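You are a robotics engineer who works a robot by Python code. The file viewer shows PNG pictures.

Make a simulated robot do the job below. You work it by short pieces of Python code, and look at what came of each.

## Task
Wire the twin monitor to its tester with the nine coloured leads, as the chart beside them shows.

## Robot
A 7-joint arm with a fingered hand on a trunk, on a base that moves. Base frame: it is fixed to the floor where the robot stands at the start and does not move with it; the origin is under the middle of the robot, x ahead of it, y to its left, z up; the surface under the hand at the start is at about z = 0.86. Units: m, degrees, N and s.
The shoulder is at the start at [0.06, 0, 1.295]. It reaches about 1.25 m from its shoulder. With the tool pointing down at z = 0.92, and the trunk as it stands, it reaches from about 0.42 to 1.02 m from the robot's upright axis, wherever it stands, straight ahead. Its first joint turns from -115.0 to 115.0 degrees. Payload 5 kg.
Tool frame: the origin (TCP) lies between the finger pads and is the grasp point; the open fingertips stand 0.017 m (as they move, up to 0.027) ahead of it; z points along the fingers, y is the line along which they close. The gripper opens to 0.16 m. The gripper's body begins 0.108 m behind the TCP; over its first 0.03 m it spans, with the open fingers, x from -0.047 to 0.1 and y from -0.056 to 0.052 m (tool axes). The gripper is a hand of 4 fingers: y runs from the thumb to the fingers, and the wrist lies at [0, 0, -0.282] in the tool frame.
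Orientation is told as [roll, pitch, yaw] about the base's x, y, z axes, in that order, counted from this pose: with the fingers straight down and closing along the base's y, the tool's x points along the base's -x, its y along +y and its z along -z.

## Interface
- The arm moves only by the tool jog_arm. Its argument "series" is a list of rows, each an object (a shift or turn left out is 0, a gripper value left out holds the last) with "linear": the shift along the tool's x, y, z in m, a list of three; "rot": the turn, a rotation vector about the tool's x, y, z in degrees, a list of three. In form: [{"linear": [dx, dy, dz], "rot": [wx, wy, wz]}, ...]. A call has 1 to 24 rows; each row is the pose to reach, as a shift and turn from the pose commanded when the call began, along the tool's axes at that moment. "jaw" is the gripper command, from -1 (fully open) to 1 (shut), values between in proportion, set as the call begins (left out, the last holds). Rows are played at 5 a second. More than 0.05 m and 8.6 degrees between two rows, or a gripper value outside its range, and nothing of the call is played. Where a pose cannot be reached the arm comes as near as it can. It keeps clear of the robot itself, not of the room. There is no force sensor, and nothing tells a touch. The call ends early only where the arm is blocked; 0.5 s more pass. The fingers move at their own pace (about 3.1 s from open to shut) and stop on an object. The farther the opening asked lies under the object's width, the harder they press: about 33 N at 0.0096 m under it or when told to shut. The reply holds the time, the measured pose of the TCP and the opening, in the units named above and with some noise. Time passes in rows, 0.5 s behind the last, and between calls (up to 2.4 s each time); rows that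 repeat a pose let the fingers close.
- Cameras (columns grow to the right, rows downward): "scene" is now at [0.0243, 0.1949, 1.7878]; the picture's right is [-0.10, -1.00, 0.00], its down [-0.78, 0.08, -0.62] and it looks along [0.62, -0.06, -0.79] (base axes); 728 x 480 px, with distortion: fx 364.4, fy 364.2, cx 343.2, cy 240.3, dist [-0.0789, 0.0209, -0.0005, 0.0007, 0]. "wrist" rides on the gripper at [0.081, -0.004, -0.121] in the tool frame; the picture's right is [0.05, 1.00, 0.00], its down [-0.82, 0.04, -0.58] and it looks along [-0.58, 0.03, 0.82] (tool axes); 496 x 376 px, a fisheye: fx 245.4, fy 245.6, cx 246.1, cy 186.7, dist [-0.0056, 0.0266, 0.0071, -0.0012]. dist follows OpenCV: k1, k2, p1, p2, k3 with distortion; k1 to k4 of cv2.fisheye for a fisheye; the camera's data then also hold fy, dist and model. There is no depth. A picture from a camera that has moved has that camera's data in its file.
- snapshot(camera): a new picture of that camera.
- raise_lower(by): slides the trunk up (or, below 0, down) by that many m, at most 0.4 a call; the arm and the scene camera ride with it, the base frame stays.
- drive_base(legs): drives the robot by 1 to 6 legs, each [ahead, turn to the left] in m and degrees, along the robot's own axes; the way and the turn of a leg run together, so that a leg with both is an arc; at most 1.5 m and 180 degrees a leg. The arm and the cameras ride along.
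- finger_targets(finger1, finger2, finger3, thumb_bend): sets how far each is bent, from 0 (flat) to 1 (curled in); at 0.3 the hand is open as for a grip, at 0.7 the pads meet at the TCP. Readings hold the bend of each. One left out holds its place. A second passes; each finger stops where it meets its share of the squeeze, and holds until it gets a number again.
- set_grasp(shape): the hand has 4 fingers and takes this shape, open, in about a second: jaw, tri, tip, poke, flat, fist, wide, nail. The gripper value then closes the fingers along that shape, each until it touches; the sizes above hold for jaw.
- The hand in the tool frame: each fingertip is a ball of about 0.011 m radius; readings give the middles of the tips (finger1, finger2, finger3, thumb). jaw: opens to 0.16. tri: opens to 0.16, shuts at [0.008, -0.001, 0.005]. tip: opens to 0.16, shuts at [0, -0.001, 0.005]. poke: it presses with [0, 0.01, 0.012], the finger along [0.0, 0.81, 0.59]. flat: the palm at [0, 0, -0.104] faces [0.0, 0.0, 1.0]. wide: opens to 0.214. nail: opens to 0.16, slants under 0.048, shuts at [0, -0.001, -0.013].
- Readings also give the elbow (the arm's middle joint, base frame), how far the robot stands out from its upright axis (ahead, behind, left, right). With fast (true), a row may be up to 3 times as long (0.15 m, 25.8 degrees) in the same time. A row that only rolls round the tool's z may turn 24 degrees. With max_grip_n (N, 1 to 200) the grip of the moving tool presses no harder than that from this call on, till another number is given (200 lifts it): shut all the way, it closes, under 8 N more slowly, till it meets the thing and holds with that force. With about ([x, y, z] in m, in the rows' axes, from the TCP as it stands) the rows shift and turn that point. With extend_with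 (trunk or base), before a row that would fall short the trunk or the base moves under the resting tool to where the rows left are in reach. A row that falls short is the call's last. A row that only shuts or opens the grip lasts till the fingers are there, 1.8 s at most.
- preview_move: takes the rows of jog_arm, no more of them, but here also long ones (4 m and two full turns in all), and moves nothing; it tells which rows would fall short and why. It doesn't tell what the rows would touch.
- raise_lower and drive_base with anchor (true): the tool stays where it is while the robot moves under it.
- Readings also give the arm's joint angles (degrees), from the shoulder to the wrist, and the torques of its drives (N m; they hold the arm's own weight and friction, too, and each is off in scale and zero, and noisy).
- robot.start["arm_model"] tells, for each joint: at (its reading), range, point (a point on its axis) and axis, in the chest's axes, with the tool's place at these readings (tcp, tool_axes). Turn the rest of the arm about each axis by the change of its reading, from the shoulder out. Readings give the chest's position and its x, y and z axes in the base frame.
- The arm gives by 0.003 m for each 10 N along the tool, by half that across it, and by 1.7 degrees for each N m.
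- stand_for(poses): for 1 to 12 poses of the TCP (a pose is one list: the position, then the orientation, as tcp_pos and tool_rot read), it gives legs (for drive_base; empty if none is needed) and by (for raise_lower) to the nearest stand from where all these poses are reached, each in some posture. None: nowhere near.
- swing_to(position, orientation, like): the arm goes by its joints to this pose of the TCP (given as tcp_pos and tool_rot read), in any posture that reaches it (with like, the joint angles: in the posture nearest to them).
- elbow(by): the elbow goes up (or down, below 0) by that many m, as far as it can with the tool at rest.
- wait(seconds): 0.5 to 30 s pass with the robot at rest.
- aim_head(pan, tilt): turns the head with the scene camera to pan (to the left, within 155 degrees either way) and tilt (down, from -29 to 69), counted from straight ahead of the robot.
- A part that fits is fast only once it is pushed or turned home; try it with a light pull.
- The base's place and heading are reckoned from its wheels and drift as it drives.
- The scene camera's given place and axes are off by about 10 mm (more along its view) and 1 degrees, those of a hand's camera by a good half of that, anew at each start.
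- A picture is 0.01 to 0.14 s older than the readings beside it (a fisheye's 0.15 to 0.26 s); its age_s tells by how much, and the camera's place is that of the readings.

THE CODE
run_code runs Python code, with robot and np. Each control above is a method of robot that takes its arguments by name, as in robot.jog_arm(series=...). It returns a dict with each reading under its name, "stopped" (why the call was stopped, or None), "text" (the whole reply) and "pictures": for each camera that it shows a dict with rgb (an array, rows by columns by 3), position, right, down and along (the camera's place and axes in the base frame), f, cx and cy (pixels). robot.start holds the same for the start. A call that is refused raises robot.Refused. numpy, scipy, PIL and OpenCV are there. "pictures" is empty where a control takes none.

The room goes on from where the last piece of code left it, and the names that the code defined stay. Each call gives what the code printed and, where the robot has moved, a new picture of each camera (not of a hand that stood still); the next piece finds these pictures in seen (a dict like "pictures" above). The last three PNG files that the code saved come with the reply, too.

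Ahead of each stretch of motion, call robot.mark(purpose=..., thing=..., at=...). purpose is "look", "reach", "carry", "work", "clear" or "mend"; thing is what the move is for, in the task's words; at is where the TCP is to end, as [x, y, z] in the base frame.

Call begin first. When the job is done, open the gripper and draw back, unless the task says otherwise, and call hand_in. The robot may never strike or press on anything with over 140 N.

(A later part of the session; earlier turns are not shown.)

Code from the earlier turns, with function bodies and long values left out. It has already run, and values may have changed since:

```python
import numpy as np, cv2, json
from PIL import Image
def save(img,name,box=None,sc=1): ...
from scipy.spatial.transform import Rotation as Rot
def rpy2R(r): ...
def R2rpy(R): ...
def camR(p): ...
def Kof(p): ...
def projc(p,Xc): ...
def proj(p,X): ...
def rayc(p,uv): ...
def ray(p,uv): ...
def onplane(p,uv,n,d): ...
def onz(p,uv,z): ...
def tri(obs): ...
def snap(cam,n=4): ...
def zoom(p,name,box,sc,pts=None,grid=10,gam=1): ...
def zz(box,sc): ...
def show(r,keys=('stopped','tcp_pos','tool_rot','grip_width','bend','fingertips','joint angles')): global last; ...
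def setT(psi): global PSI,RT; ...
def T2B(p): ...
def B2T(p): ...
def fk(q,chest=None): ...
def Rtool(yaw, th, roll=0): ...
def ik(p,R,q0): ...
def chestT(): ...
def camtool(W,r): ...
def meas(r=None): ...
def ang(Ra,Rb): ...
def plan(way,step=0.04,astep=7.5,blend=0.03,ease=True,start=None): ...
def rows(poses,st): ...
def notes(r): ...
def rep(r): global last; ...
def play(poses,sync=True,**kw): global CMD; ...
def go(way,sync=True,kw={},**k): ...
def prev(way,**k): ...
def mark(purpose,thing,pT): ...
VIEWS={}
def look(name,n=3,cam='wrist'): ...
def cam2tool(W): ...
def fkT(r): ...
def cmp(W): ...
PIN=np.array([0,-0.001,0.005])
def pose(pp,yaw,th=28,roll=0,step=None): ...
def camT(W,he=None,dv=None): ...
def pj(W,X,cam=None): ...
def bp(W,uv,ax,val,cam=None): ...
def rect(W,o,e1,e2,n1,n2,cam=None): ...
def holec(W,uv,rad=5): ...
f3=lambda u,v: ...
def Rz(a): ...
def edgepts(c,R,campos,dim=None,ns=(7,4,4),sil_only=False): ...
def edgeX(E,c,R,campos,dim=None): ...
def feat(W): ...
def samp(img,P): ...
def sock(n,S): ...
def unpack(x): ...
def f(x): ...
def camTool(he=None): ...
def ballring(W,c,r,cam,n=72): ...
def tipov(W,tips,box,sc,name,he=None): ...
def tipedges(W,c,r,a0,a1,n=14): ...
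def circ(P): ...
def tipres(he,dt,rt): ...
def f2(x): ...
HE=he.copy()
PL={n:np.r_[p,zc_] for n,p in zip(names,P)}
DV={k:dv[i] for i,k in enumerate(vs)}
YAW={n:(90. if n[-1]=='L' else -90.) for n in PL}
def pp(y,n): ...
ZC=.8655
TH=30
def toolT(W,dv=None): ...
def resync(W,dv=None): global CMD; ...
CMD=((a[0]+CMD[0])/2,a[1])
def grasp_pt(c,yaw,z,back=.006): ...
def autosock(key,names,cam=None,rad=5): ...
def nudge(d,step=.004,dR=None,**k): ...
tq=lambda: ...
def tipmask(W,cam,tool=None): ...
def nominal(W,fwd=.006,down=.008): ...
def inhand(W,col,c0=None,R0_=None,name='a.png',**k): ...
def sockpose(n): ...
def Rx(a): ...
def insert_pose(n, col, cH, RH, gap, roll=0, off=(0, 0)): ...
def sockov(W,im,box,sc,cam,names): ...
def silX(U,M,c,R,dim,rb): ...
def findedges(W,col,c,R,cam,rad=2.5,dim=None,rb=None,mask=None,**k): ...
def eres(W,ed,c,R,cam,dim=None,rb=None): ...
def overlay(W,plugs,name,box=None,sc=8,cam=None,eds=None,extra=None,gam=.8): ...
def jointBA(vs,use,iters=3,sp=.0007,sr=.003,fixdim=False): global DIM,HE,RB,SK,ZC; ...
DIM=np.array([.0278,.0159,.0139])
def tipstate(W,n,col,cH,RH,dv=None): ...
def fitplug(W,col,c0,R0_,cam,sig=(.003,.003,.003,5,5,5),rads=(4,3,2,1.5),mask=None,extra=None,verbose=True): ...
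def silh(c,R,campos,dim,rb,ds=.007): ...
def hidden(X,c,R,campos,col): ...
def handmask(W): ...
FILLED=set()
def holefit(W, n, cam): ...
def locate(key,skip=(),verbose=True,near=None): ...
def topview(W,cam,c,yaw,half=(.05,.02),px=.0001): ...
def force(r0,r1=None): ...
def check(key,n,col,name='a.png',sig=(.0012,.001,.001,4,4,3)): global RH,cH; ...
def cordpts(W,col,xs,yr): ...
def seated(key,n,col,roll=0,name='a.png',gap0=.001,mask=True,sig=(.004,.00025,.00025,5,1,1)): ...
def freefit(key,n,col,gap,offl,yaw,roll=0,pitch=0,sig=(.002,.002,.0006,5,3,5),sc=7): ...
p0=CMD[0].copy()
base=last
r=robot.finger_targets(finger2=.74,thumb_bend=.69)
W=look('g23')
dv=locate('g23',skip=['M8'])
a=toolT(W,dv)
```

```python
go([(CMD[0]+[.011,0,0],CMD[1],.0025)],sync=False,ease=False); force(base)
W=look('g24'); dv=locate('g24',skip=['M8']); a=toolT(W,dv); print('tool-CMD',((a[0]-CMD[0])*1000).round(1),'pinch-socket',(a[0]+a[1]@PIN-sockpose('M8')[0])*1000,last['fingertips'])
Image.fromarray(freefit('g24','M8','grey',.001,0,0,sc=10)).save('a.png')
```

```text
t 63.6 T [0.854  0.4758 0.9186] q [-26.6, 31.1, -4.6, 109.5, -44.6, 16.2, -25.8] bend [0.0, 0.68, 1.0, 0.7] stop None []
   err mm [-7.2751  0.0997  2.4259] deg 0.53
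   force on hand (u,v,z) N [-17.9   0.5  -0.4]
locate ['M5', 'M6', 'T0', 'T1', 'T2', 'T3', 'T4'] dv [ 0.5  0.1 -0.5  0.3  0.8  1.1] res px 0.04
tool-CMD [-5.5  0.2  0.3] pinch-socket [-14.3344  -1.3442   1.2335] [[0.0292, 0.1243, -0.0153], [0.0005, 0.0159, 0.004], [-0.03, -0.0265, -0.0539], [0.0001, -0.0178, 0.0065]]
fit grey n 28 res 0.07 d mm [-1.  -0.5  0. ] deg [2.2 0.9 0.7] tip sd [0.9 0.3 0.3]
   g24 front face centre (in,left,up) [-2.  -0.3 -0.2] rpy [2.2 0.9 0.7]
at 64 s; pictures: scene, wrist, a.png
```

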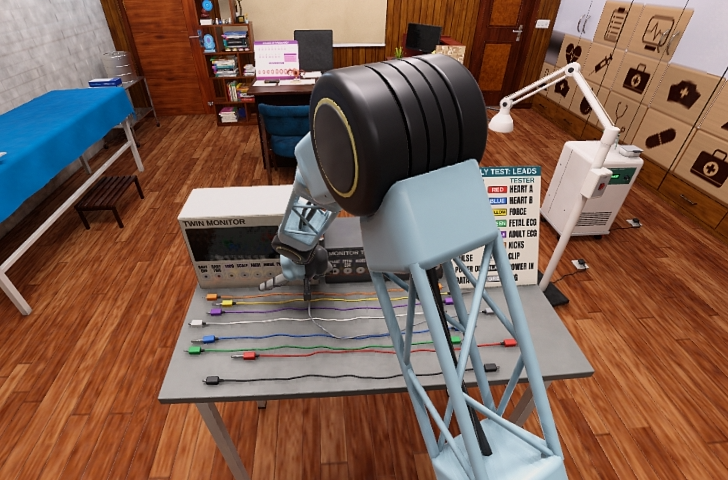

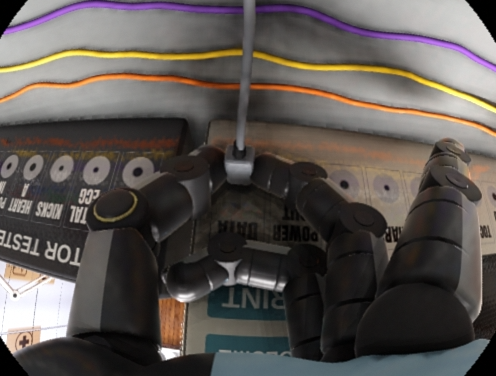

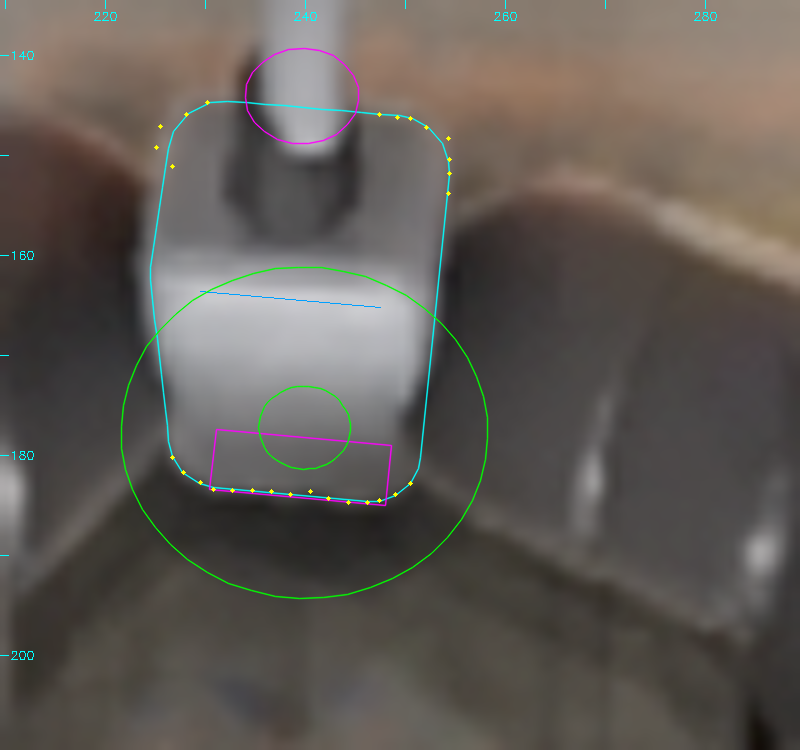

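```python
go([(CMD[0]+[-.0095,0,0],CMD[1],.003)],sync=False,ease=False); force(base)
W=look('g25'); dv=locate('g25',skip=['M8']); a=toolT(W,dv); print('tool-CMD',((a[0]-CMD[0])*1000).round(1),'pinch-socket',(a[0]+a[1]@PIN-sockpose('M8')[0])*1000,last['fingertips'])
Image.fromarray(freefit('g25','M8','grey',.003,0,0,sc=10)).save('a.png')
```

```text
t 65.0 T [0.8531 0.4755 0.9183] q [-26.8, 30.7, -4.5, 109.9, -44.5, 16.4, -25.8] bend [0.0, 0.68, 1.0, 0.7] stop None []
   err mm [ 1.3695 -0.1975  2.1259] deg 0.47
   force on hand (u,v,z) N [2.7 0.7 0.1]
locate ['M5', 'M6', 'T0', 'T1', 'T2', 'T3', 'T4'] dv [ 0.2 -0.8 -0.5  1.1  1.   1.3] res px 0.07
tool-CMD [ 2.5 -0.6  1. ] pinch-socket [-15.8897  -2.0715   1.9012] [[0.0292, 0.1243, -0.0153], [0.0005, 0.0159, 0.004], [-0.0301, -0.0261, -0.0548], [0.0001, -0.018, 0.0072]]
fit grey n 31 res 0.15 d mm [ 0.4 -0.3  0.4] deg [1.1 0.7 0.7] tip sd [0.9 0.3 0.3]
   g25 front face centre (in,left,up) [-2.6 -0.1  0.2] rpy [1.1 0.7 0.7]
at 65 s; pictures: scene, wrist, a.png
```

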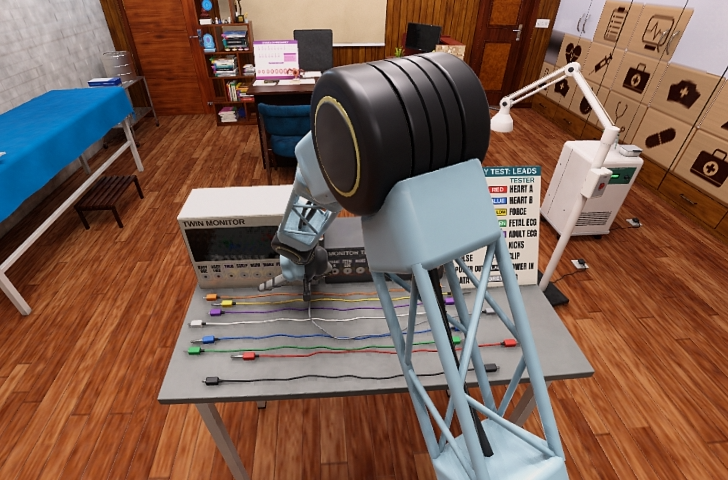

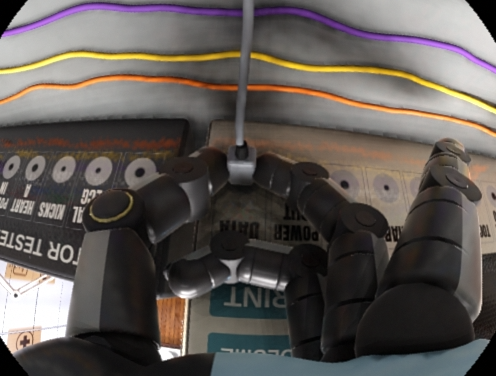

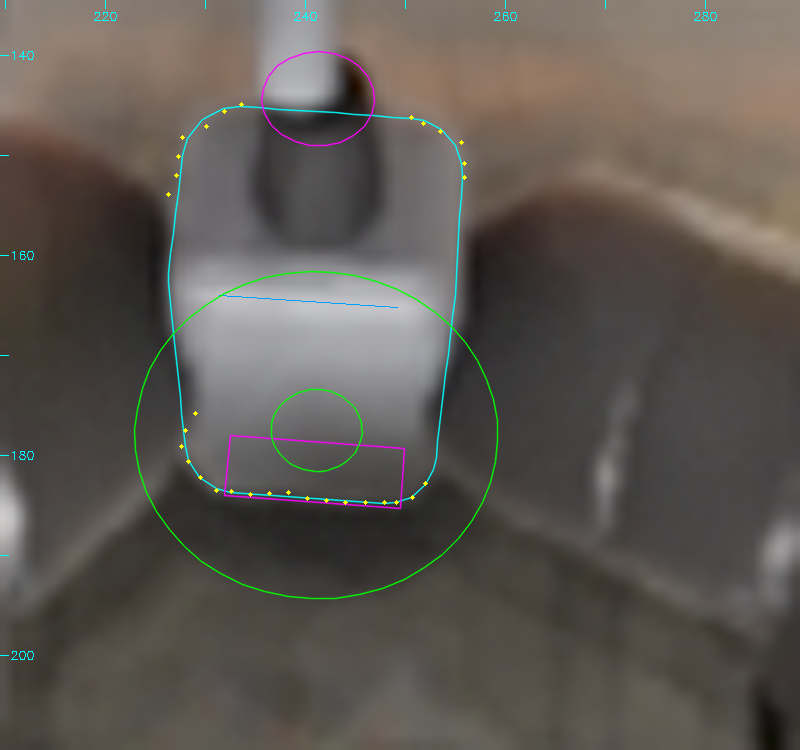

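```python
go([(CMD[0]+[-.003,0,0],CMD[1],.002)],sync=False,ease=False); force(base)
W=look('g26'); dv=locate('g26',skip=['M8']); a=toolT(W,dv); print('tool-CMD',((a[0]-CMD[0])*1000).round(1),'pinch-socket',(a[0]+a[1]@PIN-sockpose('M8')[0])*1000,last['fingertips'])
Image.fromarray(freefit('g26','M8','grey',.004,0,0,sc=10)).save('a.png')
```

```text
t 65.9 T [0.8489 0.4753 0.9176] q [-26.9, 30.5, -4.6, 110.4, -44.5, 16.3, -25.6] bend [0.0, 0.7, 1.0, 0.65] stop None []
   err mm [ 0.1606 -0.4324  1.4259] deg 0.28
   force on hand (u,v,z) N [ 3.3  1.7 -0.8]
locate ['M5', 'T1', 'T2', 'T3', 'T4'] dv [-0.5 -0.7  0.1 -2.9  0.3  0.4] res px 0.09
tool-CMD [0.3 0.3 0.3] pinch-socket [-21.1623  -1.1968   1.2124] [[0.0292, 0.1243, -0.0153], [-0.0004, 0.0137, 0.0025], [-0.0306, -0.0261, -0.0529], [-0.0004, -0.0181, 0.0014]]
fit grey n 26 res 0.06 d mm [ 0.2 -0.9 -0.1] deg [-2.1  0.1  3.1] tip sd [0.9 0.4 0.3]
   g26 front face centre (in,left,up) [-3.8 -0.2 -0.1] rpy [-2.1  0.1  3.1]
at 66 s; pictures: scene, wrist, a.png
```

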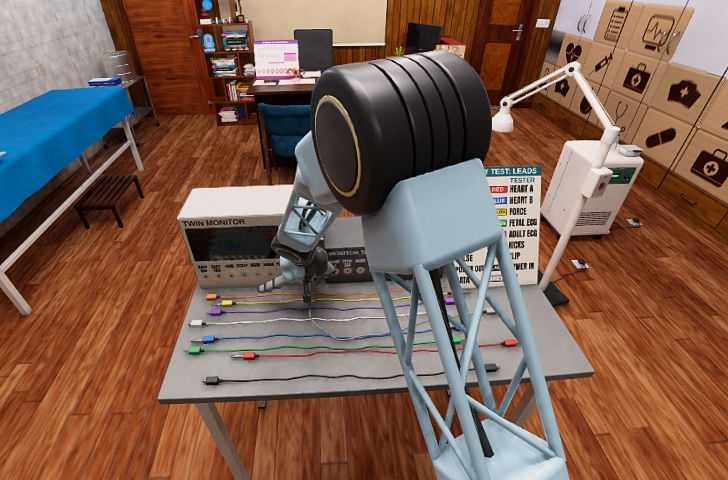

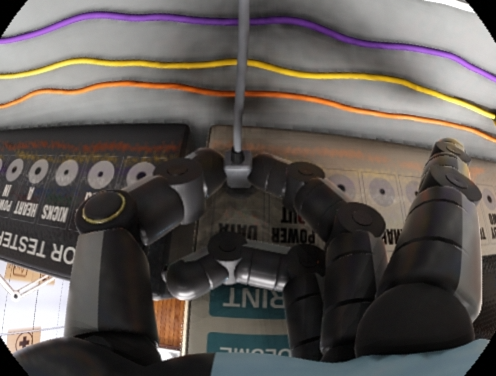

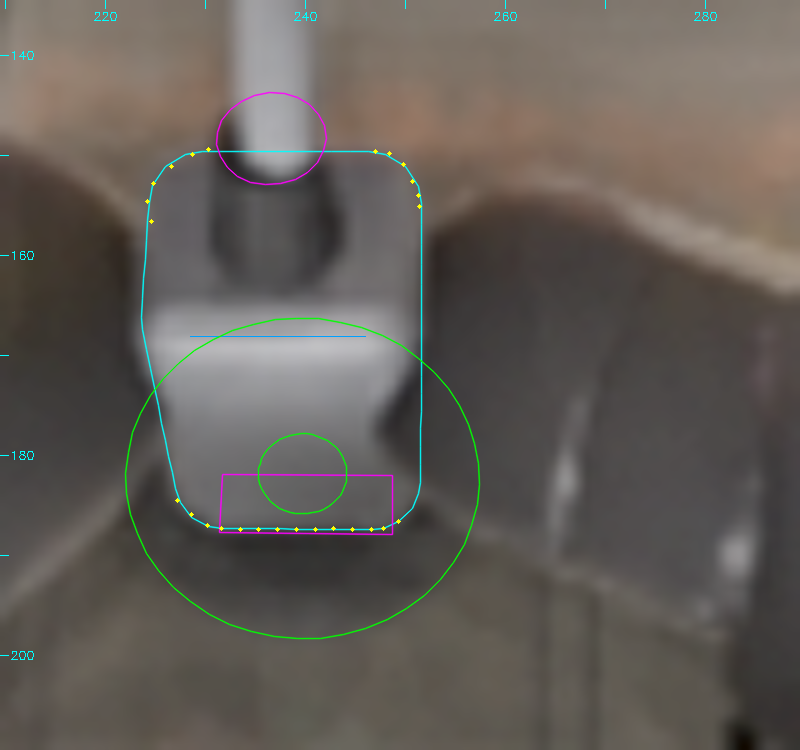

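```python
r=robot.finger_targets(finger2=.645,thumb_bend=.655); rep(r); print(r['fingertips'])
go([(CMD[0]+[-.0215,.001,-.001],CMD[1],.006)],sync=False); base=last
r=robot.finger_targets(finger2=.69,thumb_bend=.69); rep(r); print(r['fingertips'])
W=look('g27'); dv=locate('g27',skip=['M8']); a=toolT(W,dv); print('tool-CMD',((a[0]-CMD[0])*1000).round(1),'pinch-socket',(a[0]+a[1]@PIN-sockpose('M8')[0])*1000,last['fingertips'])
zoom(W,'a.png',(180,125,300,225),9,gam=.6)
```

```text
t 67.1 T [0.8471 0.4745 0.9184] q [-26.9, 30.4, -4.5, 110.5, -44.5, 16.4, -25.7] bend [0.0, 0.64, 1.0, 0.64] stop None []
[[0.0292, 0.1243, -0.0153], [-0.0005, 0.0232, 0.0063], [-0.0306, -0.0261, -0.0529], [-0.0001, -0.024, 0.0036]]
t 68.4 T [0.8269 0.4746 0.9174] q [-30.0, 29.1, -7.1, 113.4, -46.0, 15.0, -22.7] bend [0.0, 0.64, 1.0, 0.64] stop None []
   err mm [-0.3129 -2.0526  2.2259] deg 0.34
t 69.7 T [0.8253 0.4756 0.9162] q [-29.9, 29.1, -7.0, 113.5, -46.0, 15.0, -22.8] bend [0.0, 0.69, 1.0, 0.69] stop None []
[[0.0292, 0.1243, -0.0153], [-0.0002, 0.0129, 0.0066], [-0.0306, -0.0261, -0.0529], [-0.0002, -0.0153, 0.0044]]
locate ['M4', 'T2', 'T3', 'T4', 'T5'] dv [ 1.   0.5 -0.   0.3 -1.3  4.5] res px 0.05
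tool-CMD [-0.6 -0.4  0.4] pinch-socket [-43.5262  -0.9633   0.3329] [[0.0292, 0.1243, -0.0153], [-0.0002, 0.0129, 0.0066], [-0.0306, -0.0261, -0.0529], [-0.0002, -0.0153, 0.0044]]
at 70 s; pictures: scene, wrist, a.png
```

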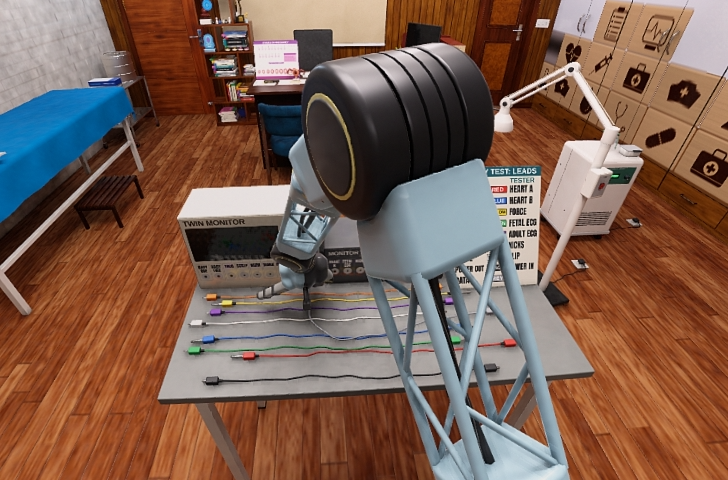

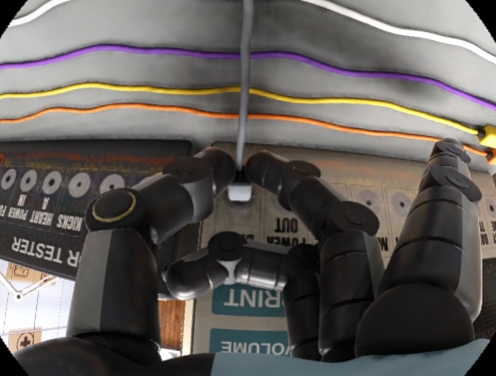

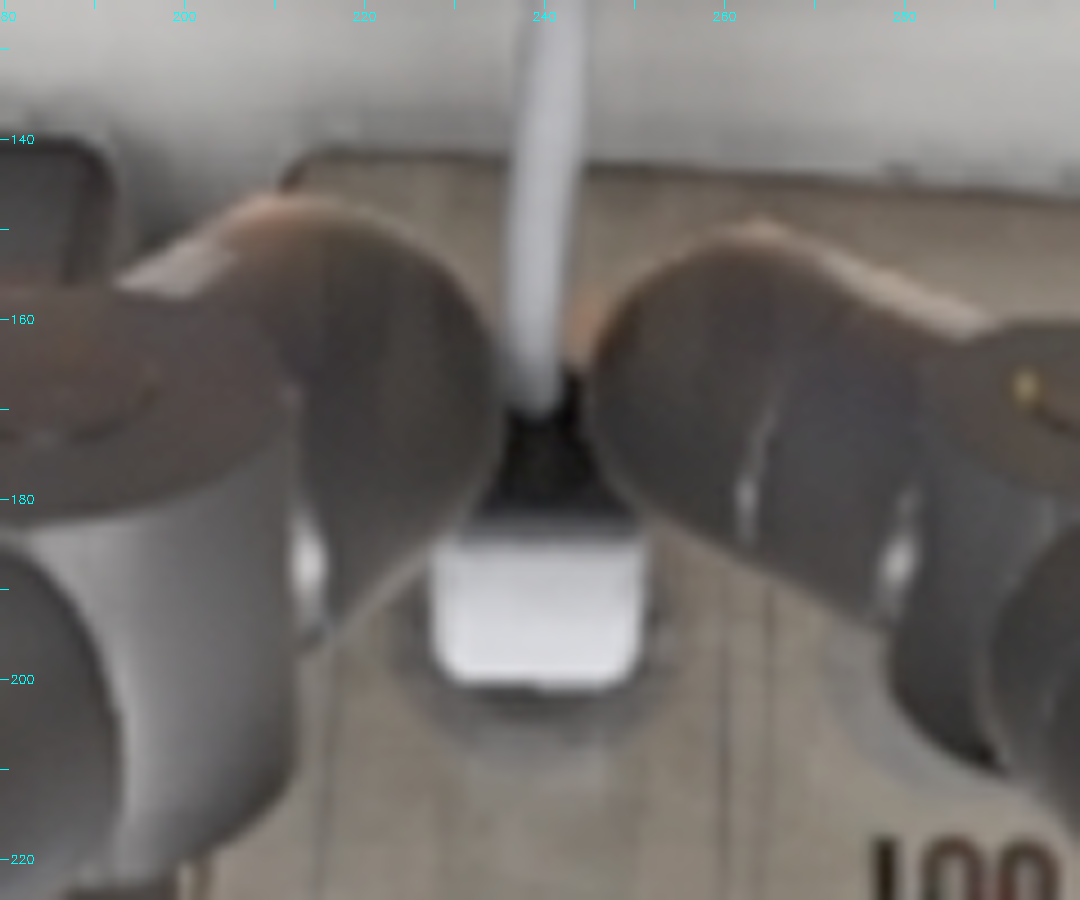

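```python
def after(key,n,col,gap=.002,roll=0,box=(195,125,285,215)):
    W=look(key); dv=locate(key,skip=[n],verbose=False); a=toolT(W,dv); T=last['fingertips']
    print('   tool-CMD',((a[0]-CMD[0])*1000).round(1),'pinch-socket',((a[0]+a[1]@PIN-sockpose(n)[0])*1000).round(1),T[1],T[3],'nsock',len(W['ob']),'dv',(dv*1000).round(1))
    cam=camT(W,HE,dv); s,Rs_=sockpose(n); c0=s-Rs_[:,0]*(DIM[0]/2+gap)
    c,R,ed=fitplug(W,col,c0,Rs_@Rx(roll),cam,sig=(.003,.0008,.0003,5,1,3),mask=tipmask(W,None),rads=(3.5,2.5,1.5))
    f=Rs_.T@(c+R[:,0]*DIM[0]/2-s); print('  ',key,'front face (in,left,up)',(f*1000).round(1),'rpy',Rot.from_matrix(Rs_.T@R).as_euler('xyz',degrees=True).round(1))
    return overlay(W,[(col,c,R)],None,box,7,cam,[ed],extra=(cam,[n]),gam=.6)
go([(CMD[0]+[.014,.0005,0],CMD[1],.003)],sync=False,ease=False); force(base)
im=after('g28','M8','grey'); Image.fromarray(im).save('a.png')
```

```text
t 71.2 T [0.8351 0.4764 0.9161] q [-28.1, 29.8, -5.3, 111.8, -44.9, 16.0, -24.6] bend [0.0, 0.69, 1.0, 0.69] stop None []
   err mm [-6.0937 -0.7373  0.9259] deg 0.09
   force on hand (u,v,z) N [-15.8  -2.    2.7]
   tool-CMD [-5.5 -0.4  1.4] pinch-socket [-34.4  -0.4   1.3] [-0.0004, 0.0131, 0.0061] [-0.0002, -0.0153, 0.0044] nsock 6 dv [ 0.9 -0.7  0.5  0.3 -2.7 -0.8]
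fit grey n 26 res 0.11 d mm [2.5 0.1 0.2] deg [-0.8 -0.2  0.8] tip sd [0.8 0.3 0.5]
   g28 front face (in,left,up) [0.5 0.3 0.3] rpy [-0.8 -0.2  0.8]
at 71 s; pictures: scene, wrist, a.png
```

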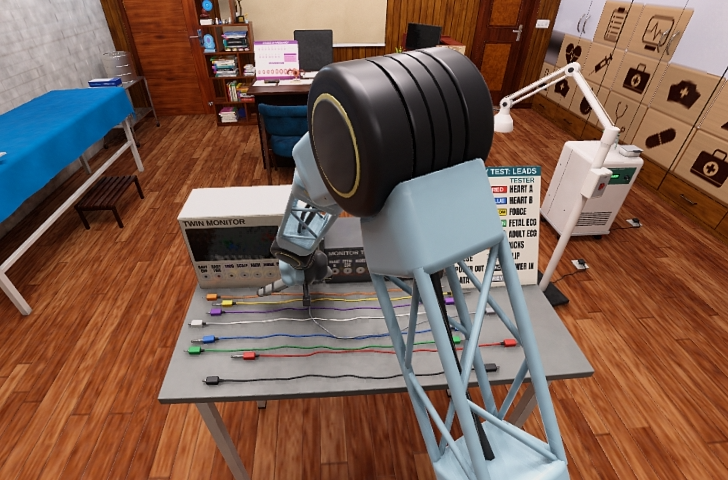

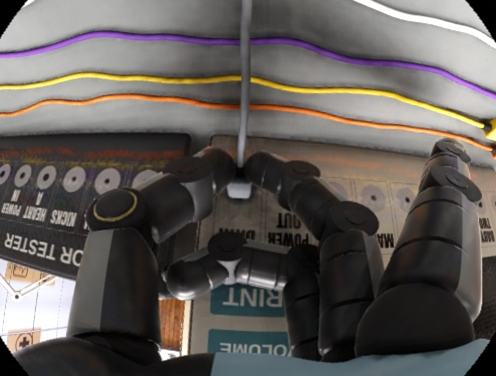

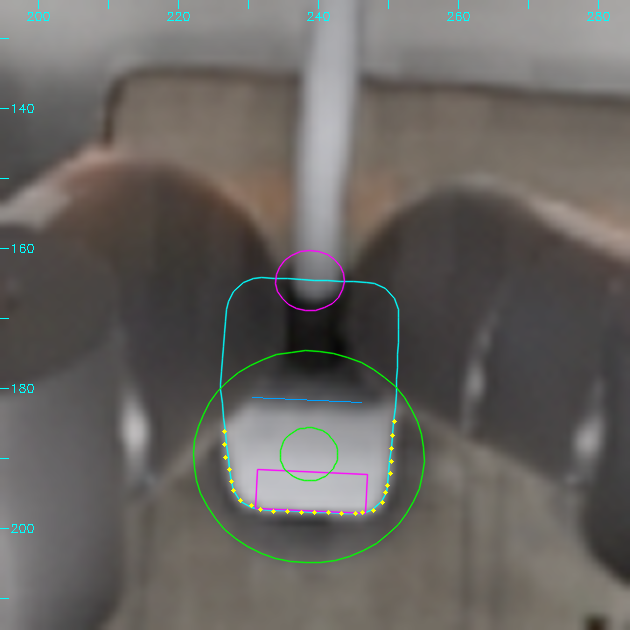

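```python
go([(CMD[0]+[-.006,0,0],CMD[1],.003)],sync=False,ease=False)
r=robot.finger_targets(finger2=.645,thumb_bend=.655); rep(r)
go([(CMD[0]+[.015,0,0],CMD[1],.005)],sync=False); base=last
r=robot.finger_targets(finger2=.74,thumb_bend=.68); rep(r); force(base)
i1=after('g29','M8','grey',0)
go([(CMD[0]+[-.005,0,0],CMD[1],.002)],sync=False,ease=False); force(base)
i2=after('g30','M8','grey',0); Image.fromarray(np.hstack([i1,i2])).save('a.png')
```

```text
t 72.1 T [0.8325 0.4763 0.9185] q [-28.8, 29.5, -6.1, 112.4, -45.4, 15.5, -23.9] bend [0.0, 0.69, 1.0, 0.7] stop None []
   err mm [-2.6904 -0.868   3.3259] deg 0.34
t 73.1 T [0.8329 0.4762 0.918 ] q [-28.8, 29.6, -6.1, 112.4, -45.4, 15.5, -23.9] bend [0.0, 0.64, 1.0, 0.65] stop None []
t 75.3 T [0.8474 0.4768 0.9177] q [-27.0, 30.6, -4.5, 110.2, -44.4, 16.5, -25.6] bend [0.0, 0.64, 1.0, 0.65] stop None []
   err mm [-2.8322 -0.4285  2.5259] deg 0.23
t 76.5 T [0.8476 0.4758 0.918 ] q [-26.9, 30.7, -4.5, 110.2, -44.3, 16.5, -25.7] bend [0.0, 0.67, 1.0, 0.68] stop None []
   force on hand (u,v,z) N [-3.3 -3.6  1.7]
   tool-CMD [-0.9 -0.9  1.1] pinch-socket [-20.8  -1.    1. ] [0.0006, 0.0174, 0.0058] [0.0006, -0.0163, 0.004] nsock 5 dv [ 0.   0.8 -0.9  0.2  2.4  2.9]
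fit grey n 29 res 0.14 d mm [ 0.8 -0.1  0. ] deg [ 1.4  0.5 -0.2] tip sd [0.6 0.4 0.3]
   g29 front face (in,left,up) [ 0.8 -0.2 -0.1] rpy [ 1.4  0.5 -0.2]
t 77.3 T [0.8465 0.4758 0.9169] q [-27.5, 30.5, -5.1, 110.6, -44.7, 16.0, -25.1] bend [0.0, 0.67, 1.0, 0.68] stop None []
   err mm [ 1.3    -1.3965  1.7259] deg 0.35
   force on hand (u,v,z) N [ 9.4 -1.3 -1.4]
   tool-CMD [ 3.4 -1.1  1. ] pinch-socket [-21.5  -1.2   0.9] [0.0006, 0.0174, 0.0058] [0.0003, -0.0162, 0.004] nsock 5 dv [ 1.5  0.1 -0.  -0.4 -1.8  1.4]
fit grey n 29 res 0.16 d mm [1.1 0.9 0. ] deg [-1.1  0.6 -2.6] tip sd [0.6 0.3 0.3]
   g30 front face (in,left,up) [ 1.1  0.3 -0.1] rpy [-1.1  0.6 -2.6]
at 77 s; pictures: scene, wrist, a.png
```

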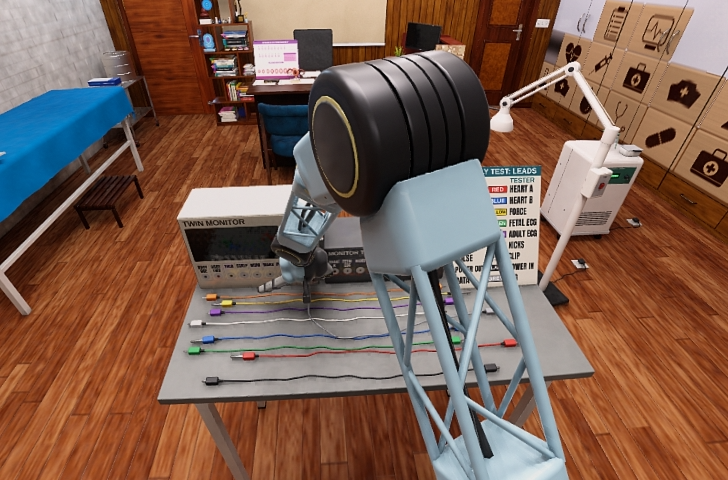

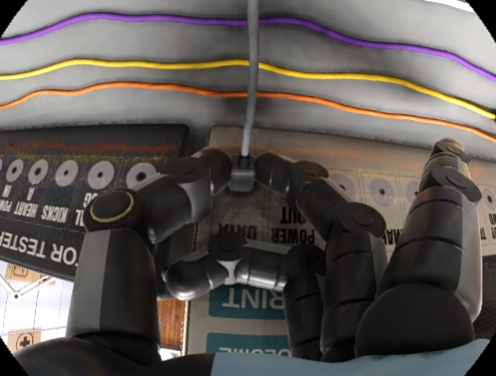

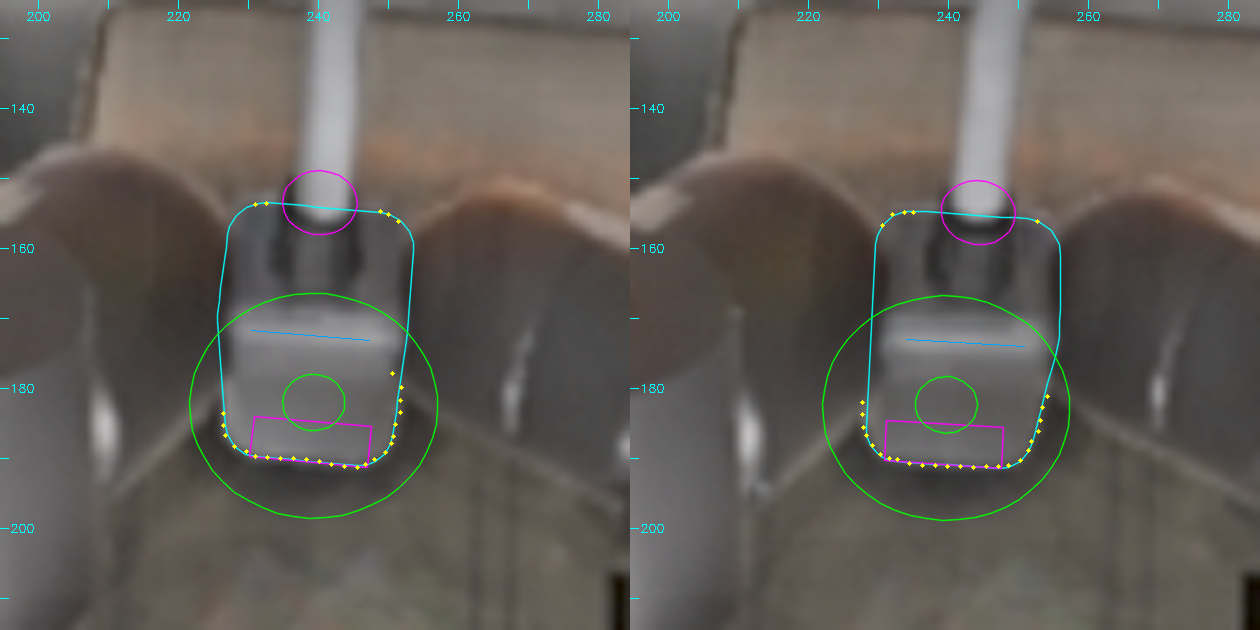

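```python
mark('clear','grey lead, left plug',CMD[0]+[-.02,0,.04])
go([(CMD[0]+[.0035,0,0],CMD[1],.004)],sync=False,ease=False)
r=robot.finger_targets(finger2=.63,thumb_bend=.635); rep(r); FILLED.add('M8')
resync(VIEWS['g30'],DV['g30'])
ROLLP=1.5
g=grasp_pt(PL['blackL'],90,.8745)
way=[(CMD[0]+[-.02,0,.035],CMD[1],.02),pose((0.72,0.56,0.955),35,TH,0),pose(g+[0,-.01,.05],90,TH,ROLLP),pose(g+[0,0,.013],90,TH,ROLLP,step=.012)]
prev(way)
mark('reach','black lead, left plug',pose(g,90)[0]); go(way,sync=False)
def ontable(key,n,name='a.png',sig=(.004,.004,.0007,1,1,5),rads=(5,3,2,1.5)):
    W=VIEWS[key]; dv=DV.setdefault(key,np.zeros(6)); cam=camT(W,HE,dv)
    c,R,ed=fitplug(W,n[:-1],np.r_[PL[n][:2],ZC],Rz(YAW[n]),cam,sig=sig,mask=tipmask(W,None),rads=rads)
    PL[n]=c; YAW[n]=np.degrees(np.arctan2(R[1,0],R[0,0])); a=toolT(W,dv); pin=a[0]+a[1]@PIN
    print('  ',n,c,round(YAW[n],1),'pinch',pin,'tool-CMD',((a[0]-CMD[0])*1000).round(1),round(ang(a[1],CMD[1]),2))
    if name: overlay(W,[(n[:-1],c,R)],name,(170,105,310,215),8,cam,[ed],gam=.6)
    return c,R
W=look('k1'); ontable('k1','blackL')
```

```text
t 77.8 T [0.8477 0.4764 0.9173] q [-27.1, 30.6, -4.7, 110.3, -44.4, 16.4, -25.5] bend [0.0, 0.67, 1.0, 0.68] stop None []
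   err mm [-1.0697 -0.7465  2.1259] deg 0.3
t 78.9 T [0.8472 0.4763 0.9175] q [-27.1, 30.6, -4.6, 110.4, -44.4, 16.4, -25.6] bend [0.0, 0.63, 1.0, 0.63] stop None []
19 rows
every row is in reach
fingertips at the last pose, as now bent (base frame): [[0.687, 0.399, 0.895], [0.793, 0.389, 0.889], [0.839, 0.363, 0.954], [0.84, 0.365, 0.89]]
t 83.8 T [0.5752 0.6896 0.8942] q [14.4, 45.6, 63.2, 122.4, -45.5, 20.1, -104.5] bend [0.0, 0.63, 1.0, 0.63] stop None []
   err mm [-0.3558  0.6931  2.3452] deg 0.13
fit black n 55 res 0.07 d mm [-1.5 -2.6 -0.5] deg [ 0.1 -0.4 -0.6] tip sd [0.5 0.2 0.3]
   blackL [0.5789 0.6959 0.8644] 88.1 pinch [0.5765 0.692  0.8885] tool-CMD [0.1 0.6 1. ] 0.14
at 84 s; pictures: scene, wrist, a.png
```

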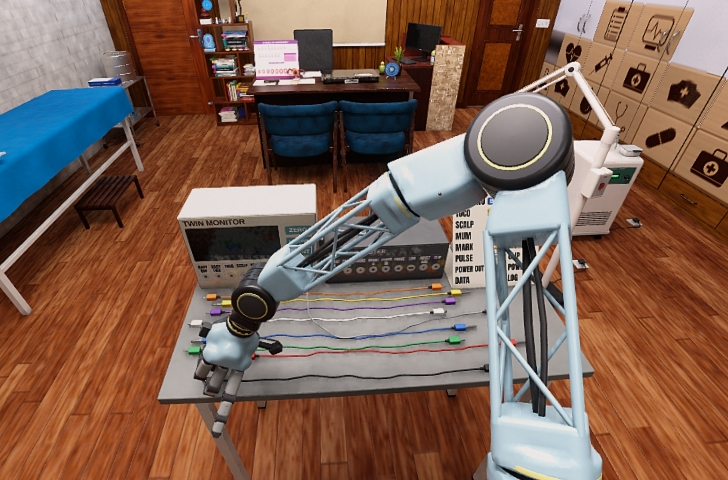

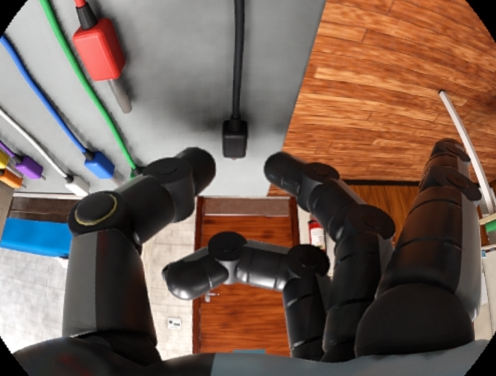

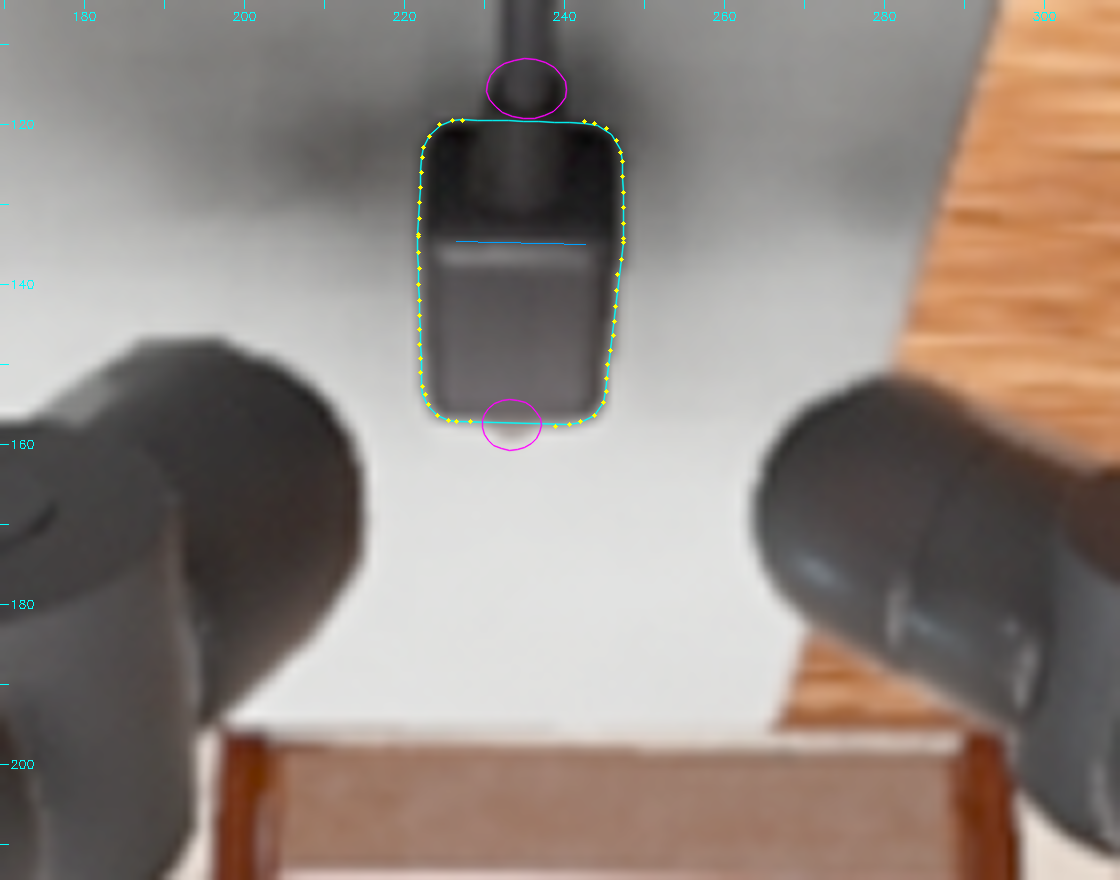

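```python
def descend(key,n,back=.006,z=.8718,roll=None,th=TH,dyaw=0,side=0):
    resync(VIEWS[key],DV[key]); yw=YAW[n]+dyaw; g=grasp_pt(PL[n],YAW[n],z,back)+side*Rz(yw)[:,1]
    go([pose(g+[0,0,.007],yw,th,ROLLP if roll is None else roll,step=.007),pose(g,yw,th,ROLLP if roll is None else roll,step=.004)],sync=False)
def tipsW(W):
    tp,tR=toolT(W,DV.get('x')); T=np.array(W['rd']['fingertips']); return tp+T[[1,3]]@tR.T
base=last
descend('k1','blackL'); force(base)
W=look('k2'); print('tips',tipsW(W)); ontable('k2','blackL',name=None,sig=(.002,.002,.0007,1,1,3),rads=(3,2,1.5))
r=robot.finger_targets(finger2=.678,thumb_bend=.677); rep(r); print(r['fingertips']); force(base)
W=look('k3'); print('tips',tipsW(W))
Image.fromarray(np.vstack([zoom(VIEWS[k],None,(170,120,310,200),9,gam=.6) for k in('k2','k3')])).save('a.png')
```

```text
t 85.3 T [0.5758 0.6878 0.8811] q [12.6, 44.8, 59.9, 123.1, -46.7, 16.9, -102.2] bend [0.0, 0.63, 1.0, 0.64] stop None []
   err mm [-1.9657  0.3847  4.9452] deg 0.47
   force on hand (u,v,z) N [1.1 8.4 6.2]
tips [[0.5525 0.6919 0.8751]
 [0.6042 0.6895 0.8764]]
fit black n 54 res 0.07 d mm [1.4 1.1 0.5] deg [-0.  -0.7  0.1] tip sd [0.5 0.2 0.3]
   blackL [0.5779 0.6973 0.8653] 88.2 pinch [0.5788 0.6907 0.8756] tool-CMD [0.1 0.8 3.7] 0.41
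t 86.6 T [0.5762 0.6876 0.8784] q [12.6, 45.3, 60.0, 123.0, -46.5, 17.3, -102.3] bend [0.0, 0.7, 1.0, 0.61] stop None []
[[0.0292, 0.1243, -0.0153], [0.0003, 0.0109, 0.0053], [-0.0306, -0.0261, -0.0529], [-0.0006, -0.0251, 0.0004]]
   force on hand (u,v,z) N [-0.7  4.2  0.7]
tips [[0.5667 0.6895 0.8744]
 [0.6028 0.6867 0.8782]]
at 87 s; pictures: scene, wrist, a.png
```

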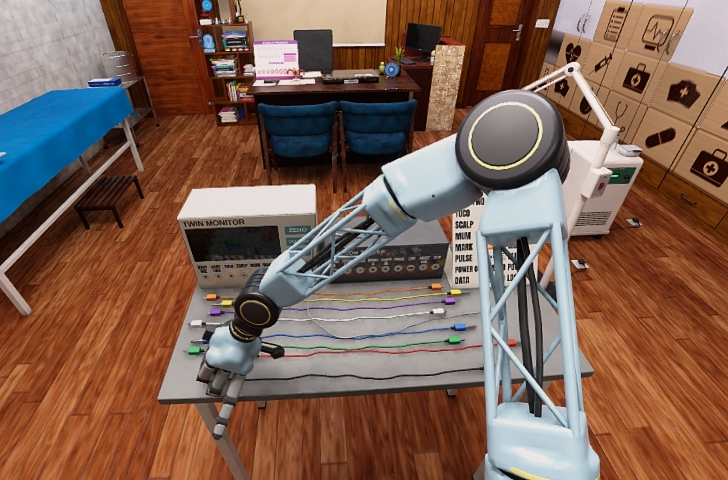

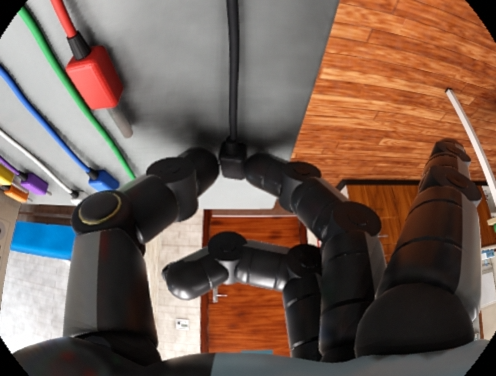

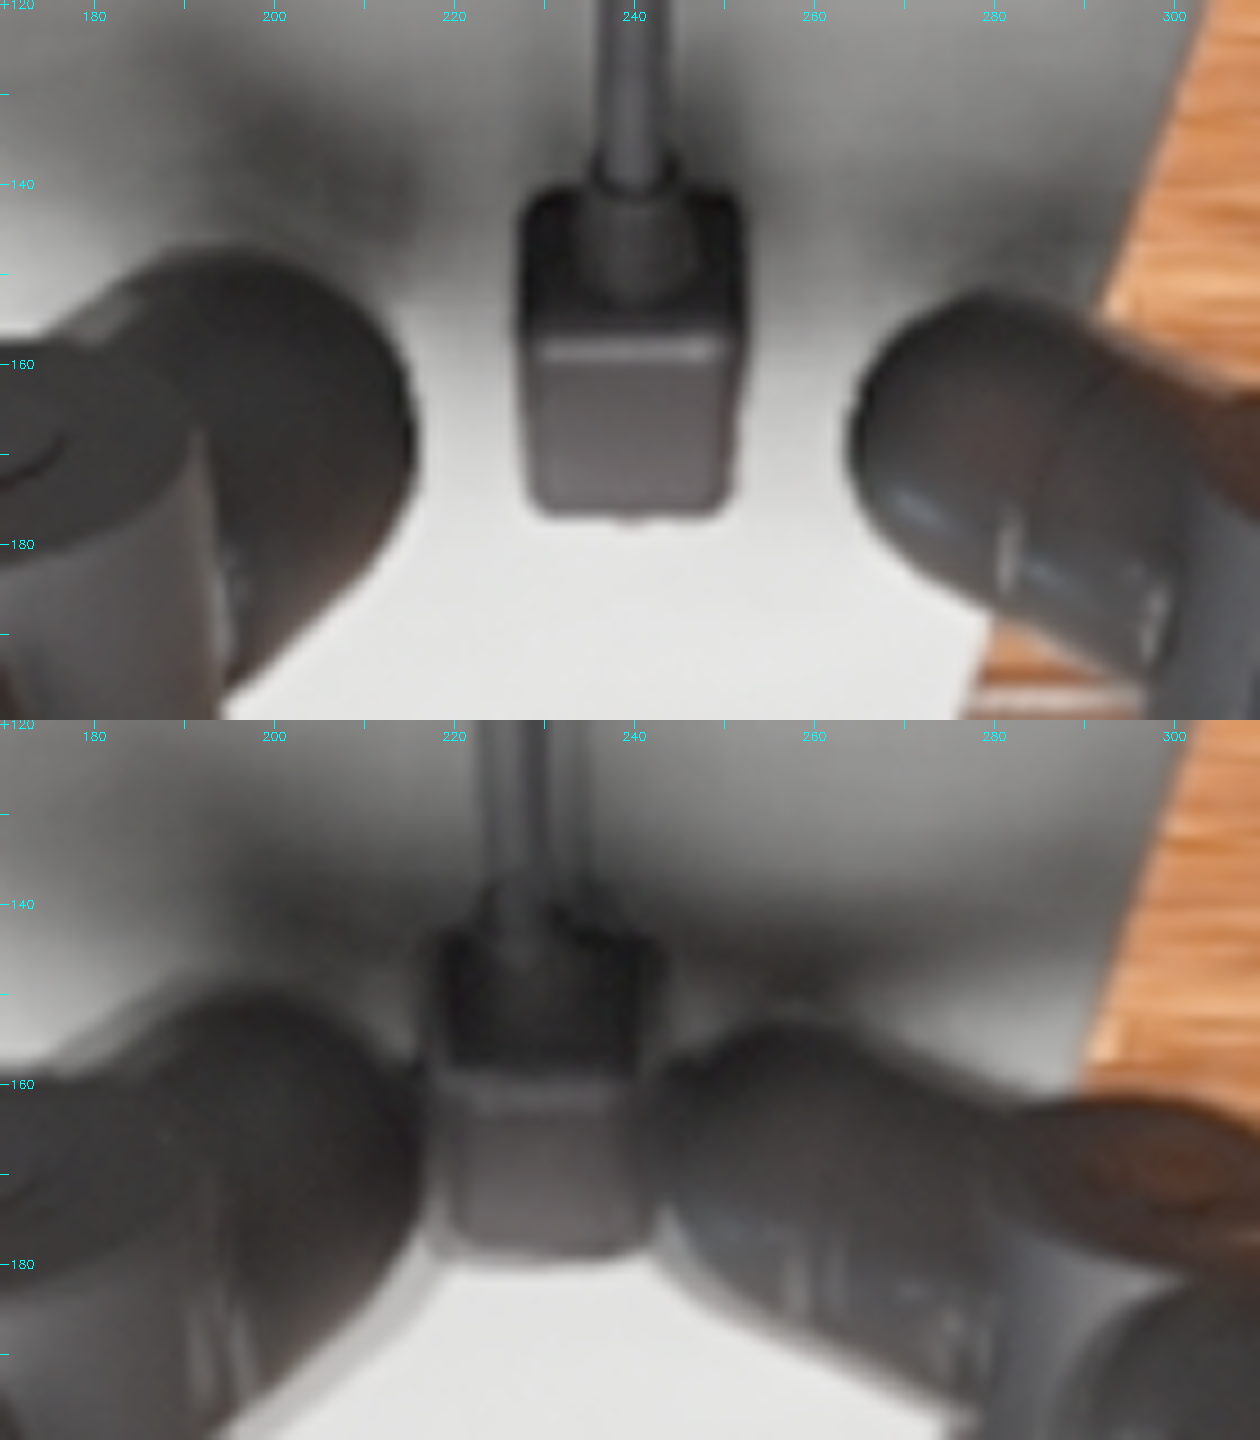

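```python
ims=[]
for i in range(3):
    p=robot.snapshot(camera='wrist')['pictures']['wrist']; print(p['age_s'],p['position']); ims.append(zoom(p,None,(180,125,280,195),6,gam=.6))
ims.append(zoom(seen['wrist'],None,(180,125,280,195),6,gam=.6))
Image.fromarray(np.vstack([np.hstack(ims[:2]),np.hstack(ims[2:])])).save('a.png')
print(last['text'])
```

```text
0.205 [0.7622 0.2515 0.944 ]
0.205 [0.7622 0.2515 0.944 ]
0.205 [0.7622 0.2515 0.944 ]
time_s: 86.6
tcp_pos: [0.8161, 0.3726, 0.8784]
tool_rot: [1.9, -30.2, 61.8]
grip_width: 0.1384
shape: fingers
bend: [0.0, 0.7, 1.0, 0.61]
fingertips: [[0.0292, 0.1243, -0.0153], [0.0003, 0.0109, 0.0053], [-0.0306, -0.0261, -0.0529], [-0.0006, -0.0251, 0.0004]]
joint angles: [12.6, 45.3, 60.0, 123.0, -46.5, 17.3, -102.3]
joint torques: [-2.81, -20.23, 8.65, -7.27, -0.03, 0.12, 0.18]
elbow: [0.544, -0.0404, 1.4156]
trunk travel left (down, up): [-0.437, 0.553]
robot x, y, heading: [0.179, 0.1826, -25.2]
stands out: [0.58, 0.31, 0.47, 0.35]
chest position: [0.1758, 0.181, 1.0828]
chest axes: [[0.9047, -0.426, 0.0001], [0.426, 0.9047, 0.0], [-0.0001, 0.0, 1.0]]
head pan, tilt: [-5.0, 38.0]
at 87 s; pictures: a.png
```

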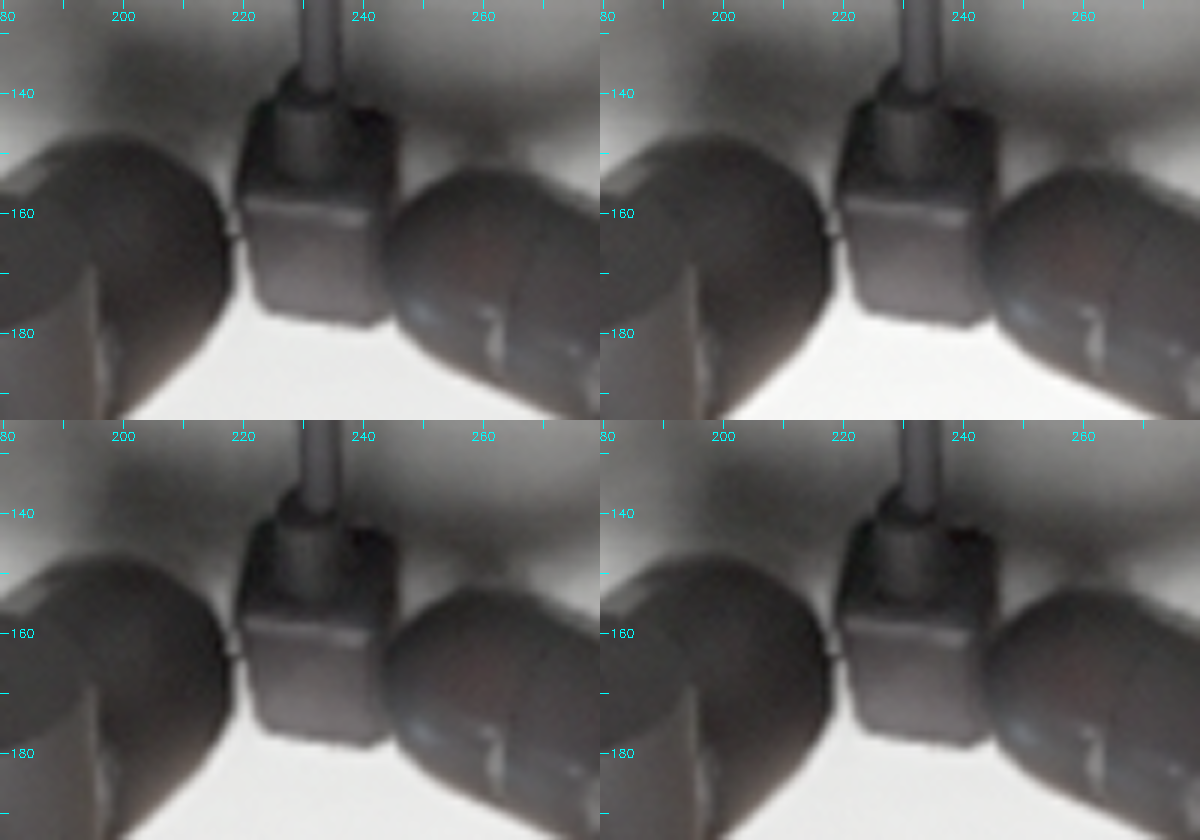

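```python
r=robot.wait(seconds=.5); rep(r); print(r['fingertips']); force(base)
ims=[]
for i in range(4):
    p=robot.snapshot(camera='wrist')['pictures']['wrist']; print(p['age_s'],p['position']); ims.append(zoom(p,None,(180,125,280,195),6,gam=.6))
Image.fromarray(np.vstack([np.hstack(ims[:2]),np.hstack(ims[2:])])).save('a.png')
```

```text
t 87.6 T [0.5765 0.6857 0.8811] q [12.5, 44.5, 59.8, 123.2, -46.6, 16.9, -102.0] bend [0.0, 0.66, 1.0, 0.65] stop None []
[[0.0292, 0.1243, -0.0153], [-0.0002, 0.0174, 0.007], [-0.0306, -0.0261, -0.0529], [-0.0001, -0.024, 0.0046]]
   force on hand (u,v,z) N [-0.8  2.4  9.2]
0.215 [0.7617 0.2518 0.9441]
0.215 [0.7617 0.2518 0.9441]
0.215 [0.7617 0.2518 0.9441]
0.215 [0.7617 0.2518 0.9441]
at 88 s; pictures: scene, wrist, a.png
```

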